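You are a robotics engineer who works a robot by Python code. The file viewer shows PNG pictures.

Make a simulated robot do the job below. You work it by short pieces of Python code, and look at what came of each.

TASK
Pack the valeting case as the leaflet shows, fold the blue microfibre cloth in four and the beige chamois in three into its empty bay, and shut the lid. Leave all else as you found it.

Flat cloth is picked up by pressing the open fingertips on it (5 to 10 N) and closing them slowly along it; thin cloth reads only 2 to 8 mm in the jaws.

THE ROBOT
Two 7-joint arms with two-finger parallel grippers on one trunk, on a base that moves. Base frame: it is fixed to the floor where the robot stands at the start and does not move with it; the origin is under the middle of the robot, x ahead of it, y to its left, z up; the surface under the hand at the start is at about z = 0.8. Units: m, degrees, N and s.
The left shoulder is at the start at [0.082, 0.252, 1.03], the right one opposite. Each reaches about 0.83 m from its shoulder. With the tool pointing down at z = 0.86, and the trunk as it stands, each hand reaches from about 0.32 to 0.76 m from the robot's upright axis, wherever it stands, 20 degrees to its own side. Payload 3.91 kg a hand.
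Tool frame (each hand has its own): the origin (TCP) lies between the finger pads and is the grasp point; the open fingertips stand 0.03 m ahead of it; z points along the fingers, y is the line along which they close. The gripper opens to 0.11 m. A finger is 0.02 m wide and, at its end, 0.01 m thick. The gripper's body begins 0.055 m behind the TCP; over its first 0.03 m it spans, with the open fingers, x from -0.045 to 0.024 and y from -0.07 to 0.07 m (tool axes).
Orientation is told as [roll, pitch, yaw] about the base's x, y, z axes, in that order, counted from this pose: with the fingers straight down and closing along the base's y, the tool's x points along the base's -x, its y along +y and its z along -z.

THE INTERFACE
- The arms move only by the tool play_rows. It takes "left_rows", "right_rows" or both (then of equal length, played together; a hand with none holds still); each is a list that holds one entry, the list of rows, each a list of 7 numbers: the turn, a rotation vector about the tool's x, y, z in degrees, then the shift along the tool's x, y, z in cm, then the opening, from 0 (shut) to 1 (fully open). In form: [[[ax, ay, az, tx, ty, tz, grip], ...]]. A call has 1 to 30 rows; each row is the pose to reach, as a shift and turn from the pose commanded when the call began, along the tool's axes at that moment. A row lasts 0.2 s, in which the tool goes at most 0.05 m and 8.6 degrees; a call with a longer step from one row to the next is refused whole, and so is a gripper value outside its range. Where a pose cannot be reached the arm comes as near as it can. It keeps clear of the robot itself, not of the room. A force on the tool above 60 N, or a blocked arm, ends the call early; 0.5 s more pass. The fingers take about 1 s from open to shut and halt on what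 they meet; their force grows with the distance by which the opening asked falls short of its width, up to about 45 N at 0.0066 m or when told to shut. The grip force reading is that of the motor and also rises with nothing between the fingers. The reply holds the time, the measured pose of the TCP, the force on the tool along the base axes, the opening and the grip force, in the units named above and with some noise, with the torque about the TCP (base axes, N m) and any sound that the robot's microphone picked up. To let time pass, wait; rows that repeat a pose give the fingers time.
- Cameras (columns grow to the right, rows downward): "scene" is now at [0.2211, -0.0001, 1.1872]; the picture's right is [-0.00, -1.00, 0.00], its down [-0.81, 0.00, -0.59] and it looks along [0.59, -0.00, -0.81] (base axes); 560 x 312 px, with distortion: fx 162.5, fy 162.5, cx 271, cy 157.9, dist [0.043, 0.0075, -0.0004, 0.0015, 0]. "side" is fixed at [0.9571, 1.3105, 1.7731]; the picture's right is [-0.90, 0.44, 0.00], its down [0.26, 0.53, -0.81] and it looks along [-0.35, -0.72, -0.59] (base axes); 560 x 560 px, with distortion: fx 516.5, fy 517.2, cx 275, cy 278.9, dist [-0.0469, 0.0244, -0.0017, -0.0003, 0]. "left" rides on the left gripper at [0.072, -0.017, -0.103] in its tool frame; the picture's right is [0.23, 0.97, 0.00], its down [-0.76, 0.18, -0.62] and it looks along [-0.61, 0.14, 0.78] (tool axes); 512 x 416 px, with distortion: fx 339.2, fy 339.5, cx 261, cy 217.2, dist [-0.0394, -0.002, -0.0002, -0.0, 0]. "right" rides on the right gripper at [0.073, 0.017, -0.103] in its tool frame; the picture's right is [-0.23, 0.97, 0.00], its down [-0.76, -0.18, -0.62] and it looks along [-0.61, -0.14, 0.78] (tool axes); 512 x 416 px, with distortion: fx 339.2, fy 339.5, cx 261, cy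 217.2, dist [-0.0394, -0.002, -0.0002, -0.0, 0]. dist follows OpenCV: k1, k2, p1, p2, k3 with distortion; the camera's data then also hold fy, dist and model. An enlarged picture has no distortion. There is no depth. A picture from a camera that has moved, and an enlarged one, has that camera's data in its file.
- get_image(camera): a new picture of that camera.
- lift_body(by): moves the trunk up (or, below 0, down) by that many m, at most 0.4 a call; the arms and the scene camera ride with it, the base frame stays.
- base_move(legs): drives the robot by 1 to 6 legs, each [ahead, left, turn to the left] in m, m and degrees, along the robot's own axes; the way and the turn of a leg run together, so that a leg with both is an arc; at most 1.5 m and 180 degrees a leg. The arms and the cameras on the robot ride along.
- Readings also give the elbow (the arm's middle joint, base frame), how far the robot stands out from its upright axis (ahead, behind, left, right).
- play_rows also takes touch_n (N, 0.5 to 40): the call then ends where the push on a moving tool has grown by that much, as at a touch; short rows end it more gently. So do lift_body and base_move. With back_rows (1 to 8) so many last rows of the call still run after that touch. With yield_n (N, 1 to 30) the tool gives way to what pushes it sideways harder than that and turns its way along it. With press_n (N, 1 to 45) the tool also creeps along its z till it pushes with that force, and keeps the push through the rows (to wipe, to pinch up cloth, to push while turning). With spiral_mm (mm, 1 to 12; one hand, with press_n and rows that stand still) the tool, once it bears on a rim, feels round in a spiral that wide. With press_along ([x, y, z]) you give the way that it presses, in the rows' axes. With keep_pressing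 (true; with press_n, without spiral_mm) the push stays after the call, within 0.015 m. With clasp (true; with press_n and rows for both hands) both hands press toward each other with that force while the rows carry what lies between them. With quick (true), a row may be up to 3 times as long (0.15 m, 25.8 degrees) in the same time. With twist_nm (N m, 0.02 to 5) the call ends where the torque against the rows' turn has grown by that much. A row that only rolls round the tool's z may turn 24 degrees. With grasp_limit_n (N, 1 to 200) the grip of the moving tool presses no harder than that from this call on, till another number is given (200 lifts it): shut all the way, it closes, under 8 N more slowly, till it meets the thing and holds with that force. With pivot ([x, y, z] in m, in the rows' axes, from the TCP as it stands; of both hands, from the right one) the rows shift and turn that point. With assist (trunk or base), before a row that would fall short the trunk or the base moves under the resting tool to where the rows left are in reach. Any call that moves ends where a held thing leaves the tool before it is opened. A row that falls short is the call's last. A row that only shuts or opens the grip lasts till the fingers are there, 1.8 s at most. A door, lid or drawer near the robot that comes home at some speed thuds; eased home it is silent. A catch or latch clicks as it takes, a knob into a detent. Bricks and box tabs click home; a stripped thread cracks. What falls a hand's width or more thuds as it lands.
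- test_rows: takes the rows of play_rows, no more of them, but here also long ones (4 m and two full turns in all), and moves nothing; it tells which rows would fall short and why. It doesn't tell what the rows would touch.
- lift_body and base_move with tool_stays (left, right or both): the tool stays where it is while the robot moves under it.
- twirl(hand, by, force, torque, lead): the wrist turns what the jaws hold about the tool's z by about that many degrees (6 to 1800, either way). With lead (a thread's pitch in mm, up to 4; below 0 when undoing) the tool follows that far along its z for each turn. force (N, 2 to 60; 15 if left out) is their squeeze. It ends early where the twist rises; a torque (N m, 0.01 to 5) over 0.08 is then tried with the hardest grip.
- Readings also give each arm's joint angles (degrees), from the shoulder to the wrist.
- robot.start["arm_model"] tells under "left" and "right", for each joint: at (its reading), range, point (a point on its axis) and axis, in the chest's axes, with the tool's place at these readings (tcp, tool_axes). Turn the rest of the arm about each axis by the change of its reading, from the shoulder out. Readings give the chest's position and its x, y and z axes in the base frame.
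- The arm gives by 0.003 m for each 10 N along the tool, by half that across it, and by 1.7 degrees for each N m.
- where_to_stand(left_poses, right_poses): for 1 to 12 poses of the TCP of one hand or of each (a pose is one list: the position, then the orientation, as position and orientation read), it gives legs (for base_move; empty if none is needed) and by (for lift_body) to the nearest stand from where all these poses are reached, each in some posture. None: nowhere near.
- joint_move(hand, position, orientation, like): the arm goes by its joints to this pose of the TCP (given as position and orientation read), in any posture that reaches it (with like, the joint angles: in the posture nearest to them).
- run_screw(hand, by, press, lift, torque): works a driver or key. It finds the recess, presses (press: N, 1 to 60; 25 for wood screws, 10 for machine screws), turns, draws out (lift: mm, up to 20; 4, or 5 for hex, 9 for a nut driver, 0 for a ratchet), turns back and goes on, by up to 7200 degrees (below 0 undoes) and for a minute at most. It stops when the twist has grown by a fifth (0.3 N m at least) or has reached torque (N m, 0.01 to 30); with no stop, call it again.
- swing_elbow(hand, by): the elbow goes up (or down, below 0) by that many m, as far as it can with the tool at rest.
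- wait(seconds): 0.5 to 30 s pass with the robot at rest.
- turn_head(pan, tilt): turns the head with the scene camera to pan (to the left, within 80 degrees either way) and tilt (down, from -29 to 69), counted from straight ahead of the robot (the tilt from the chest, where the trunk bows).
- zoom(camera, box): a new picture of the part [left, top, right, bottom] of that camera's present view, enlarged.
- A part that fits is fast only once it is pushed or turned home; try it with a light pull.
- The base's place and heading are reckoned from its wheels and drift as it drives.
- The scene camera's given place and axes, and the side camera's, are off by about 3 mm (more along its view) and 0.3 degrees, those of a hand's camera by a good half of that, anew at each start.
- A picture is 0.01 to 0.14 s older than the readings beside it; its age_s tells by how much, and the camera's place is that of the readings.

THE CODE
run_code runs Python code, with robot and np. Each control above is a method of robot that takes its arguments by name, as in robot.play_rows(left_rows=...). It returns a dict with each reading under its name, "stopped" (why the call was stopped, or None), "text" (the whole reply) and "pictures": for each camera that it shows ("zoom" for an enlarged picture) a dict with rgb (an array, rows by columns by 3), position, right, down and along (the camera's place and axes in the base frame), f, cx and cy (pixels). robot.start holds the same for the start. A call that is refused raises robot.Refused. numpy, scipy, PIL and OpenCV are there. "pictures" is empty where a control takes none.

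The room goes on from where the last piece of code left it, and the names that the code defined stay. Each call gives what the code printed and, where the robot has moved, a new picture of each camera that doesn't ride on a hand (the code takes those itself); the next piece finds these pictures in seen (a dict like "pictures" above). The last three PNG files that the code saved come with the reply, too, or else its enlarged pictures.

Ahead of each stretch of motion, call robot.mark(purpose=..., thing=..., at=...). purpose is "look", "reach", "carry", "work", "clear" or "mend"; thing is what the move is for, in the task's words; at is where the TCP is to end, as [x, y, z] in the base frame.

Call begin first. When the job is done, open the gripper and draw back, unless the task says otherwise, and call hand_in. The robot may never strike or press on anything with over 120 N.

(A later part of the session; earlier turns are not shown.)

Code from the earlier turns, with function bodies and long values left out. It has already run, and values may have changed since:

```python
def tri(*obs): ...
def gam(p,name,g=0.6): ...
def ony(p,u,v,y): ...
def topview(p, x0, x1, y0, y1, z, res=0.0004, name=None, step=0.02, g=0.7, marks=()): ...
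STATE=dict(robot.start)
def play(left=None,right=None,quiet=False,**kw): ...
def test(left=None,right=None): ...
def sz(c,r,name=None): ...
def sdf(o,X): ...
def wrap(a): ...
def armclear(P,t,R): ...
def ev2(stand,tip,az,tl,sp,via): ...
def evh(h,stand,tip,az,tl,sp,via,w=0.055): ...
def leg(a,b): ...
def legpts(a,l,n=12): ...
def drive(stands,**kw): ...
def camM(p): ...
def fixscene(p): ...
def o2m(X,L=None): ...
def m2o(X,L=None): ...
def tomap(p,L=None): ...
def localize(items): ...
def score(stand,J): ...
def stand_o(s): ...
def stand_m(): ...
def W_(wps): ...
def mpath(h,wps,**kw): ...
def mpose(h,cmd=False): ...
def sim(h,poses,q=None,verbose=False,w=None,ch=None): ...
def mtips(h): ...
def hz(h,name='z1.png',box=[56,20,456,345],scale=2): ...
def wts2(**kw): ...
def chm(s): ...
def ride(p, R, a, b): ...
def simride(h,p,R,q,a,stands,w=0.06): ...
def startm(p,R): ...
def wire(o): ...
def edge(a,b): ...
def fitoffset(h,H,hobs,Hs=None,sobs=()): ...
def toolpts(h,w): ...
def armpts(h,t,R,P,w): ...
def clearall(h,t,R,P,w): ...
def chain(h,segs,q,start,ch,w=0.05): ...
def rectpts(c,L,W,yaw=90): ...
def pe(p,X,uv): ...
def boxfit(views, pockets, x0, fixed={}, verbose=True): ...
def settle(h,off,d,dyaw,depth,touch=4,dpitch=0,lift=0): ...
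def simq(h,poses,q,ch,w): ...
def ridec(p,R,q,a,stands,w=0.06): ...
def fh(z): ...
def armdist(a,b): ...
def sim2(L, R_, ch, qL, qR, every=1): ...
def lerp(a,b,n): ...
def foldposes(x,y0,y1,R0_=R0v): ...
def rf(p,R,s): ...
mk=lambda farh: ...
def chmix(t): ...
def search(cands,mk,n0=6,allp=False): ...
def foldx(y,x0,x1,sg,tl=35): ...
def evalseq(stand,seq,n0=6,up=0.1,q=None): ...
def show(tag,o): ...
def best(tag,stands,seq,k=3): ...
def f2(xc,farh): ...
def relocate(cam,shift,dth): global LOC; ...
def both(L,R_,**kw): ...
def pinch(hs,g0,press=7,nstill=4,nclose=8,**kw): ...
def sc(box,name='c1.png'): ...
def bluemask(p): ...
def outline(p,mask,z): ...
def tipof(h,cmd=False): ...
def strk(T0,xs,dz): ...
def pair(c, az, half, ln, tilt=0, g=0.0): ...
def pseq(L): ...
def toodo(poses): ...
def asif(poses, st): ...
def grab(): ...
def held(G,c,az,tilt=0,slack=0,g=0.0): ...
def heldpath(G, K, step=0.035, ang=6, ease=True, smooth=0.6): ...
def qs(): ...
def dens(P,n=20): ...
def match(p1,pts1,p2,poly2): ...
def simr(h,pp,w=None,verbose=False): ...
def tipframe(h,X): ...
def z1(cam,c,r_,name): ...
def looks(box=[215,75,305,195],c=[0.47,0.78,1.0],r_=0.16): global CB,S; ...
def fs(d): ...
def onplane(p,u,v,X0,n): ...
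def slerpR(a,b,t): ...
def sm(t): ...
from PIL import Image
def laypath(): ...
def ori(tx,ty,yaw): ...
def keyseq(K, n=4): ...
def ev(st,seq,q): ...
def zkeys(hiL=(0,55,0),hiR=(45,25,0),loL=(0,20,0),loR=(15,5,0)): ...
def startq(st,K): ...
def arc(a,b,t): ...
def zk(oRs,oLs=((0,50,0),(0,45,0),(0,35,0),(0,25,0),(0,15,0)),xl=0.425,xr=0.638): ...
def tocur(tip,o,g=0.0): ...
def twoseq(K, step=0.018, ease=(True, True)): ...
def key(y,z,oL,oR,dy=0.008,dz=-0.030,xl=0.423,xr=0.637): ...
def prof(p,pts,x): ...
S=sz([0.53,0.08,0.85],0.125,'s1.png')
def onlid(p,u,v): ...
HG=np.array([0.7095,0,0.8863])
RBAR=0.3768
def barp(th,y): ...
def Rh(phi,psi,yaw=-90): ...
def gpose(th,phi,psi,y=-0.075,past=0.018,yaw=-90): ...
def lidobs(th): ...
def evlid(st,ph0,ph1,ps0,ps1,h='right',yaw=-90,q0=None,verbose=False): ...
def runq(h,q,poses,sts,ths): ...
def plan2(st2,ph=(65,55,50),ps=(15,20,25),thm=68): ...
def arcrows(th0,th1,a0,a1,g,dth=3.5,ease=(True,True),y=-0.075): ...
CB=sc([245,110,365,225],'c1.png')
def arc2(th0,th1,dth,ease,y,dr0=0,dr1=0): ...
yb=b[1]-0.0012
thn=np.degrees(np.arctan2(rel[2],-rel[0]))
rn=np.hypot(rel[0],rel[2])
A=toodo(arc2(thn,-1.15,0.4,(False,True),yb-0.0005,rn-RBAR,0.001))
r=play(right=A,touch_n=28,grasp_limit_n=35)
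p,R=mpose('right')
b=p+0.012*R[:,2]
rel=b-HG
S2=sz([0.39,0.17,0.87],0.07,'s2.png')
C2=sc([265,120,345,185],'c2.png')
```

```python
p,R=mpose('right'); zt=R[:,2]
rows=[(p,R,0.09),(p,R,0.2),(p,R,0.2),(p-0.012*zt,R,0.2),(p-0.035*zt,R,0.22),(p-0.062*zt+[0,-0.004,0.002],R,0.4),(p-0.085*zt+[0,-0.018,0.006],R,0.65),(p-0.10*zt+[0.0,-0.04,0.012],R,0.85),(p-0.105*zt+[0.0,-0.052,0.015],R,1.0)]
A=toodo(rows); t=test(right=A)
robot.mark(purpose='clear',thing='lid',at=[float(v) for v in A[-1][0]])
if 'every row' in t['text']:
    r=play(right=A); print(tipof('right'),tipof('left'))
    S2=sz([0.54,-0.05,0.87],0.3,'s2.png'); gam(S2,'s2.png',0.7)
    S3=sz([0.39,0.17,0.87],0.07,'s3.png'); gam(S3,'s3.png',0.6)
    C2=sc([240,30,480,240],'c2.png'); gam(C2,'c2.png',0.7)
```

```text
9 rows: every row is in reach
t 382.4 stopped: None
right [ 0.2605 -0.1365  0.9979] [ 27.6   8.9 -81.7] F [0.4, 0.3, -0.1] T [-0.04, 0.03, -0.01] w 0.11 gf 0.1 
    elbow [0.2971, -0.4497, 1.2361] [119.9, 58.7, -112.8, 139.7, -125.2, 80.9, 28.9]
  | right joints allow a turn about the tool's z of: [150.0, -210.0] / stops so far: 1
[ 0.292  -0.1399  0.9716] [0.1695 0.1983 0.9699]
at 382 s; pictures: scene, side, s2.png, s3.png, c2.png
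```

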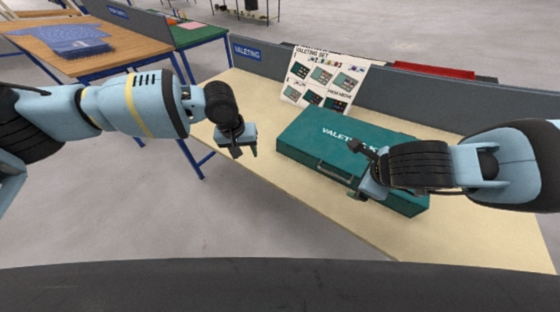

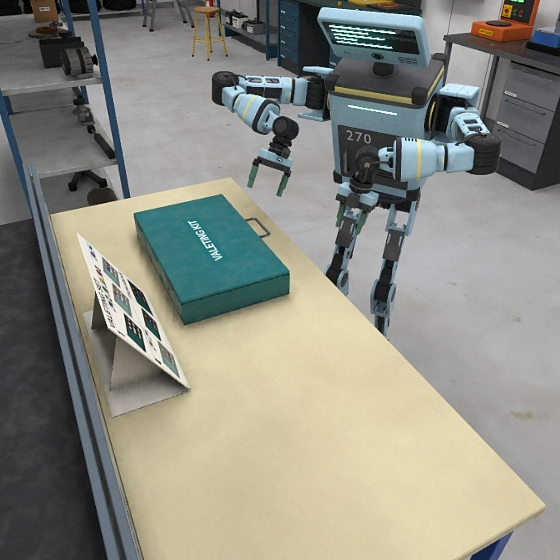

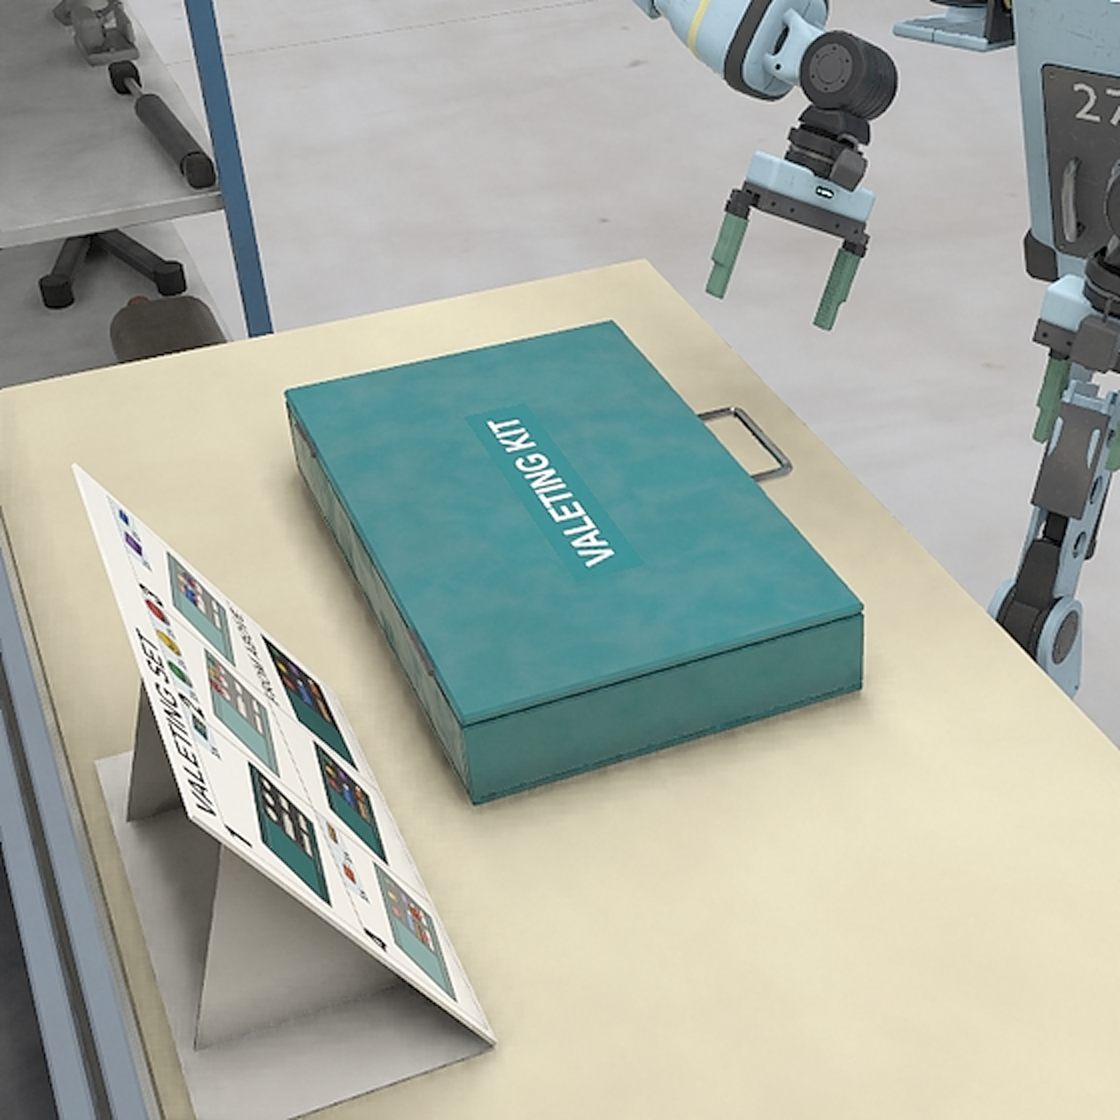

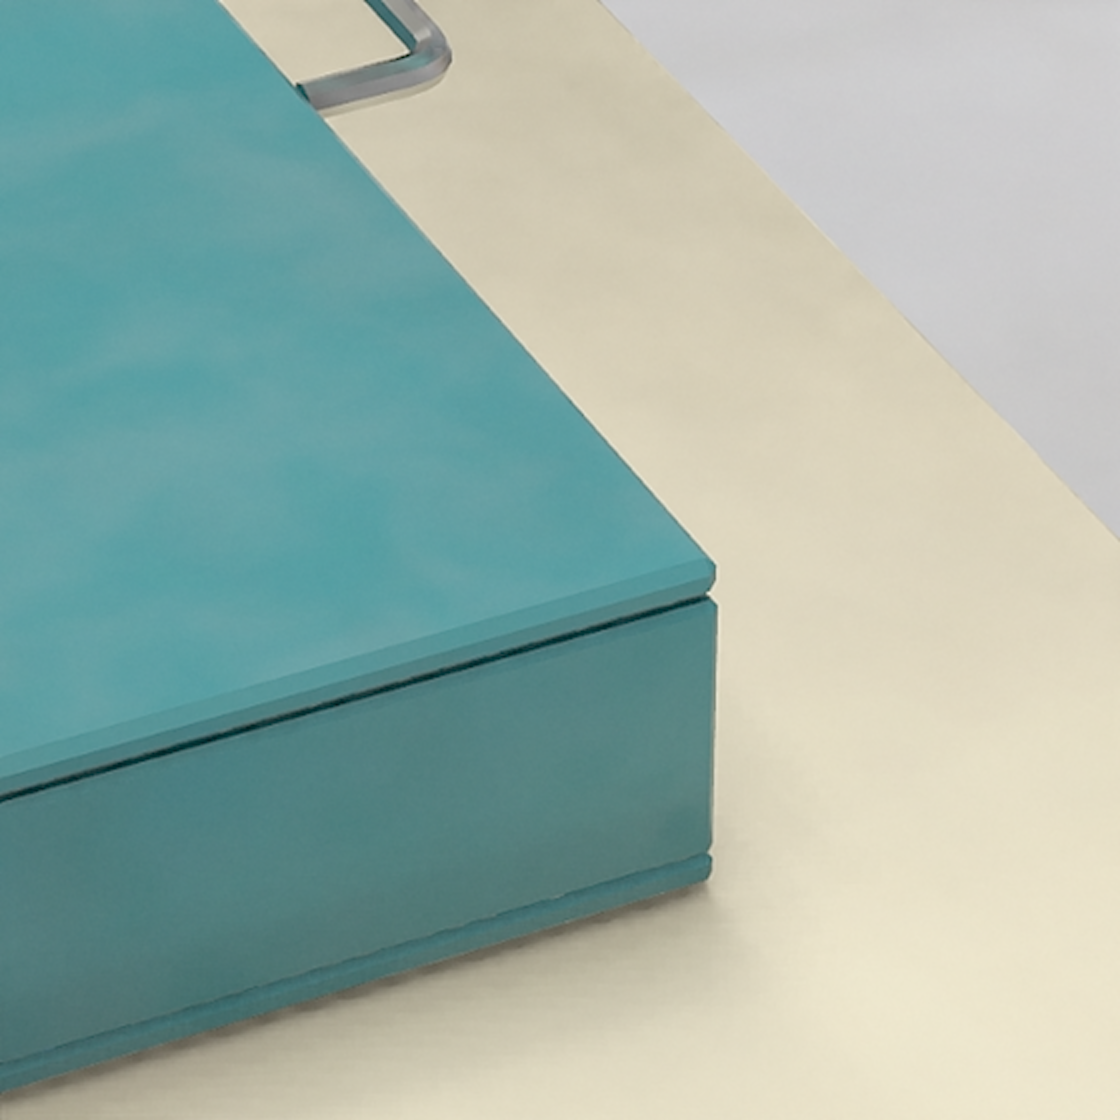

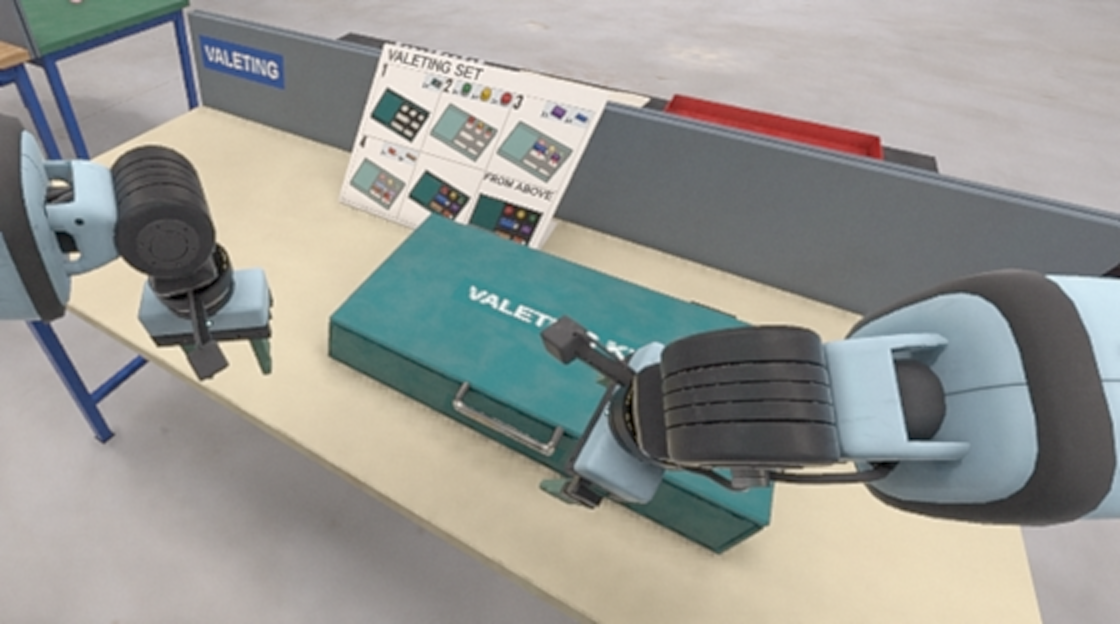

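```python
Lf=sc([305,40,380,118],'c2.png'); gam(Lf,'c2.png',0.75)
_=topview(CB,0.36,0.72,-0.36,0.22,0.845,res=0.0006,name='t1.png',step=0.1)
a=robot.start['pictures']['side']['rgb']; b=robot.get_image(camera='side')['pictures']['side']['rgb']
Image.fromarray(np.hstack([a,b])).save('cmp.png')
```

```text
at 382 s; pictures: c2.png, t1.png, cmp.png
```

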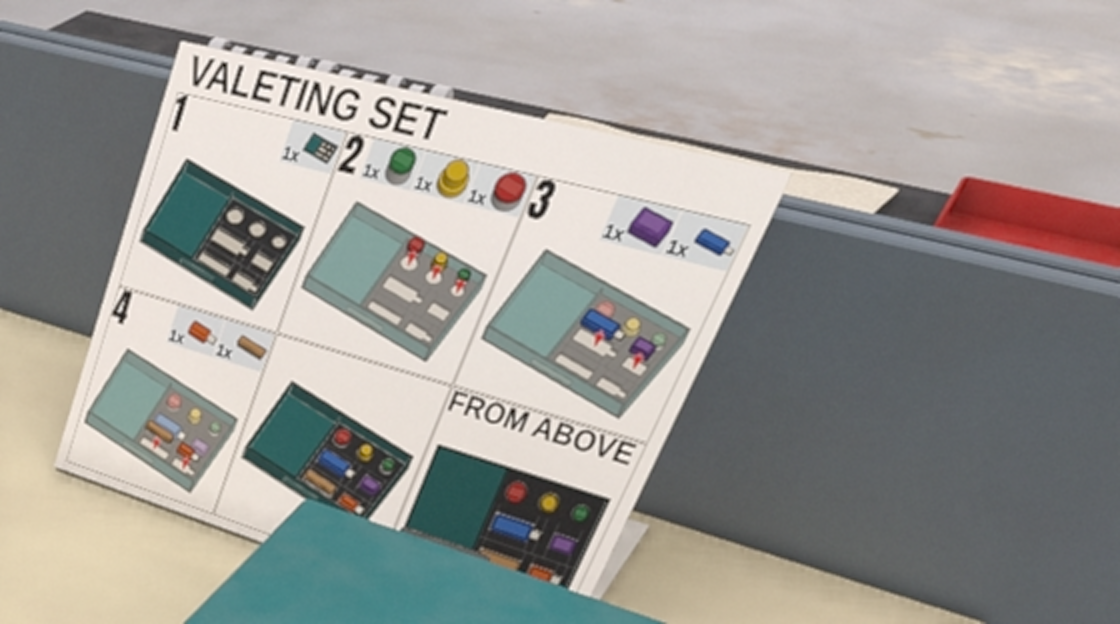

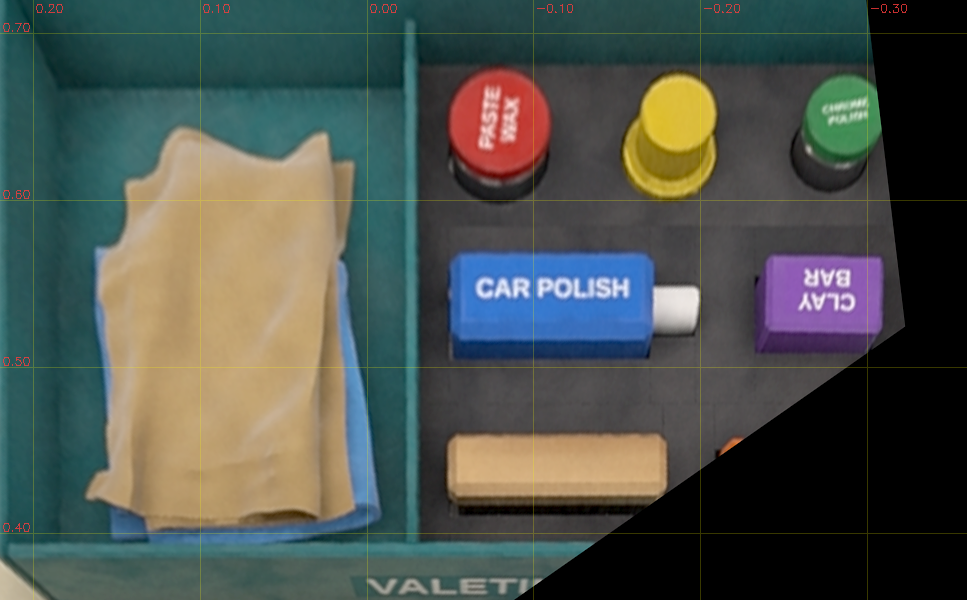

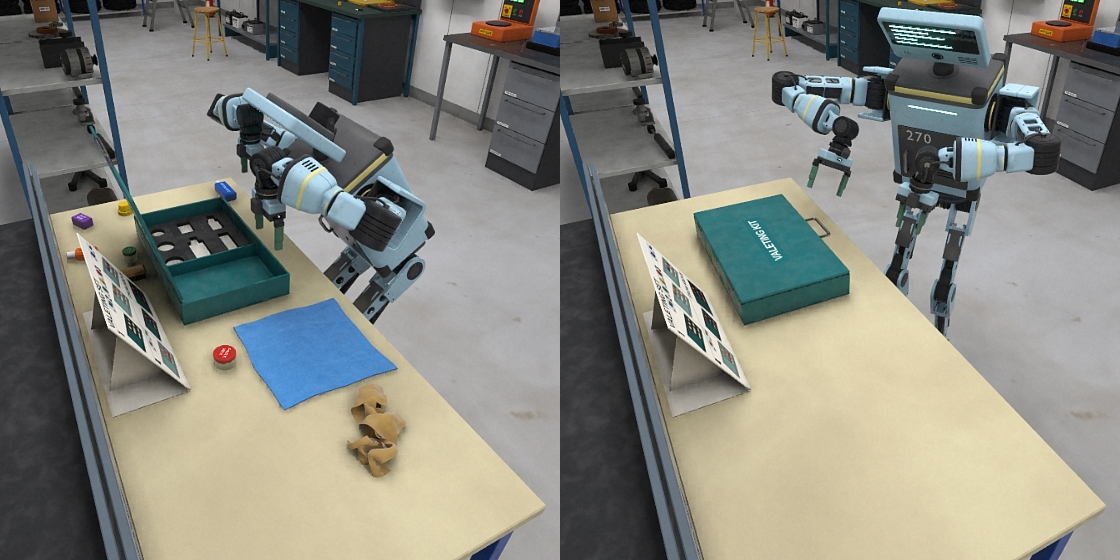

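Request:
hand_in()

```text
Handed in.
```

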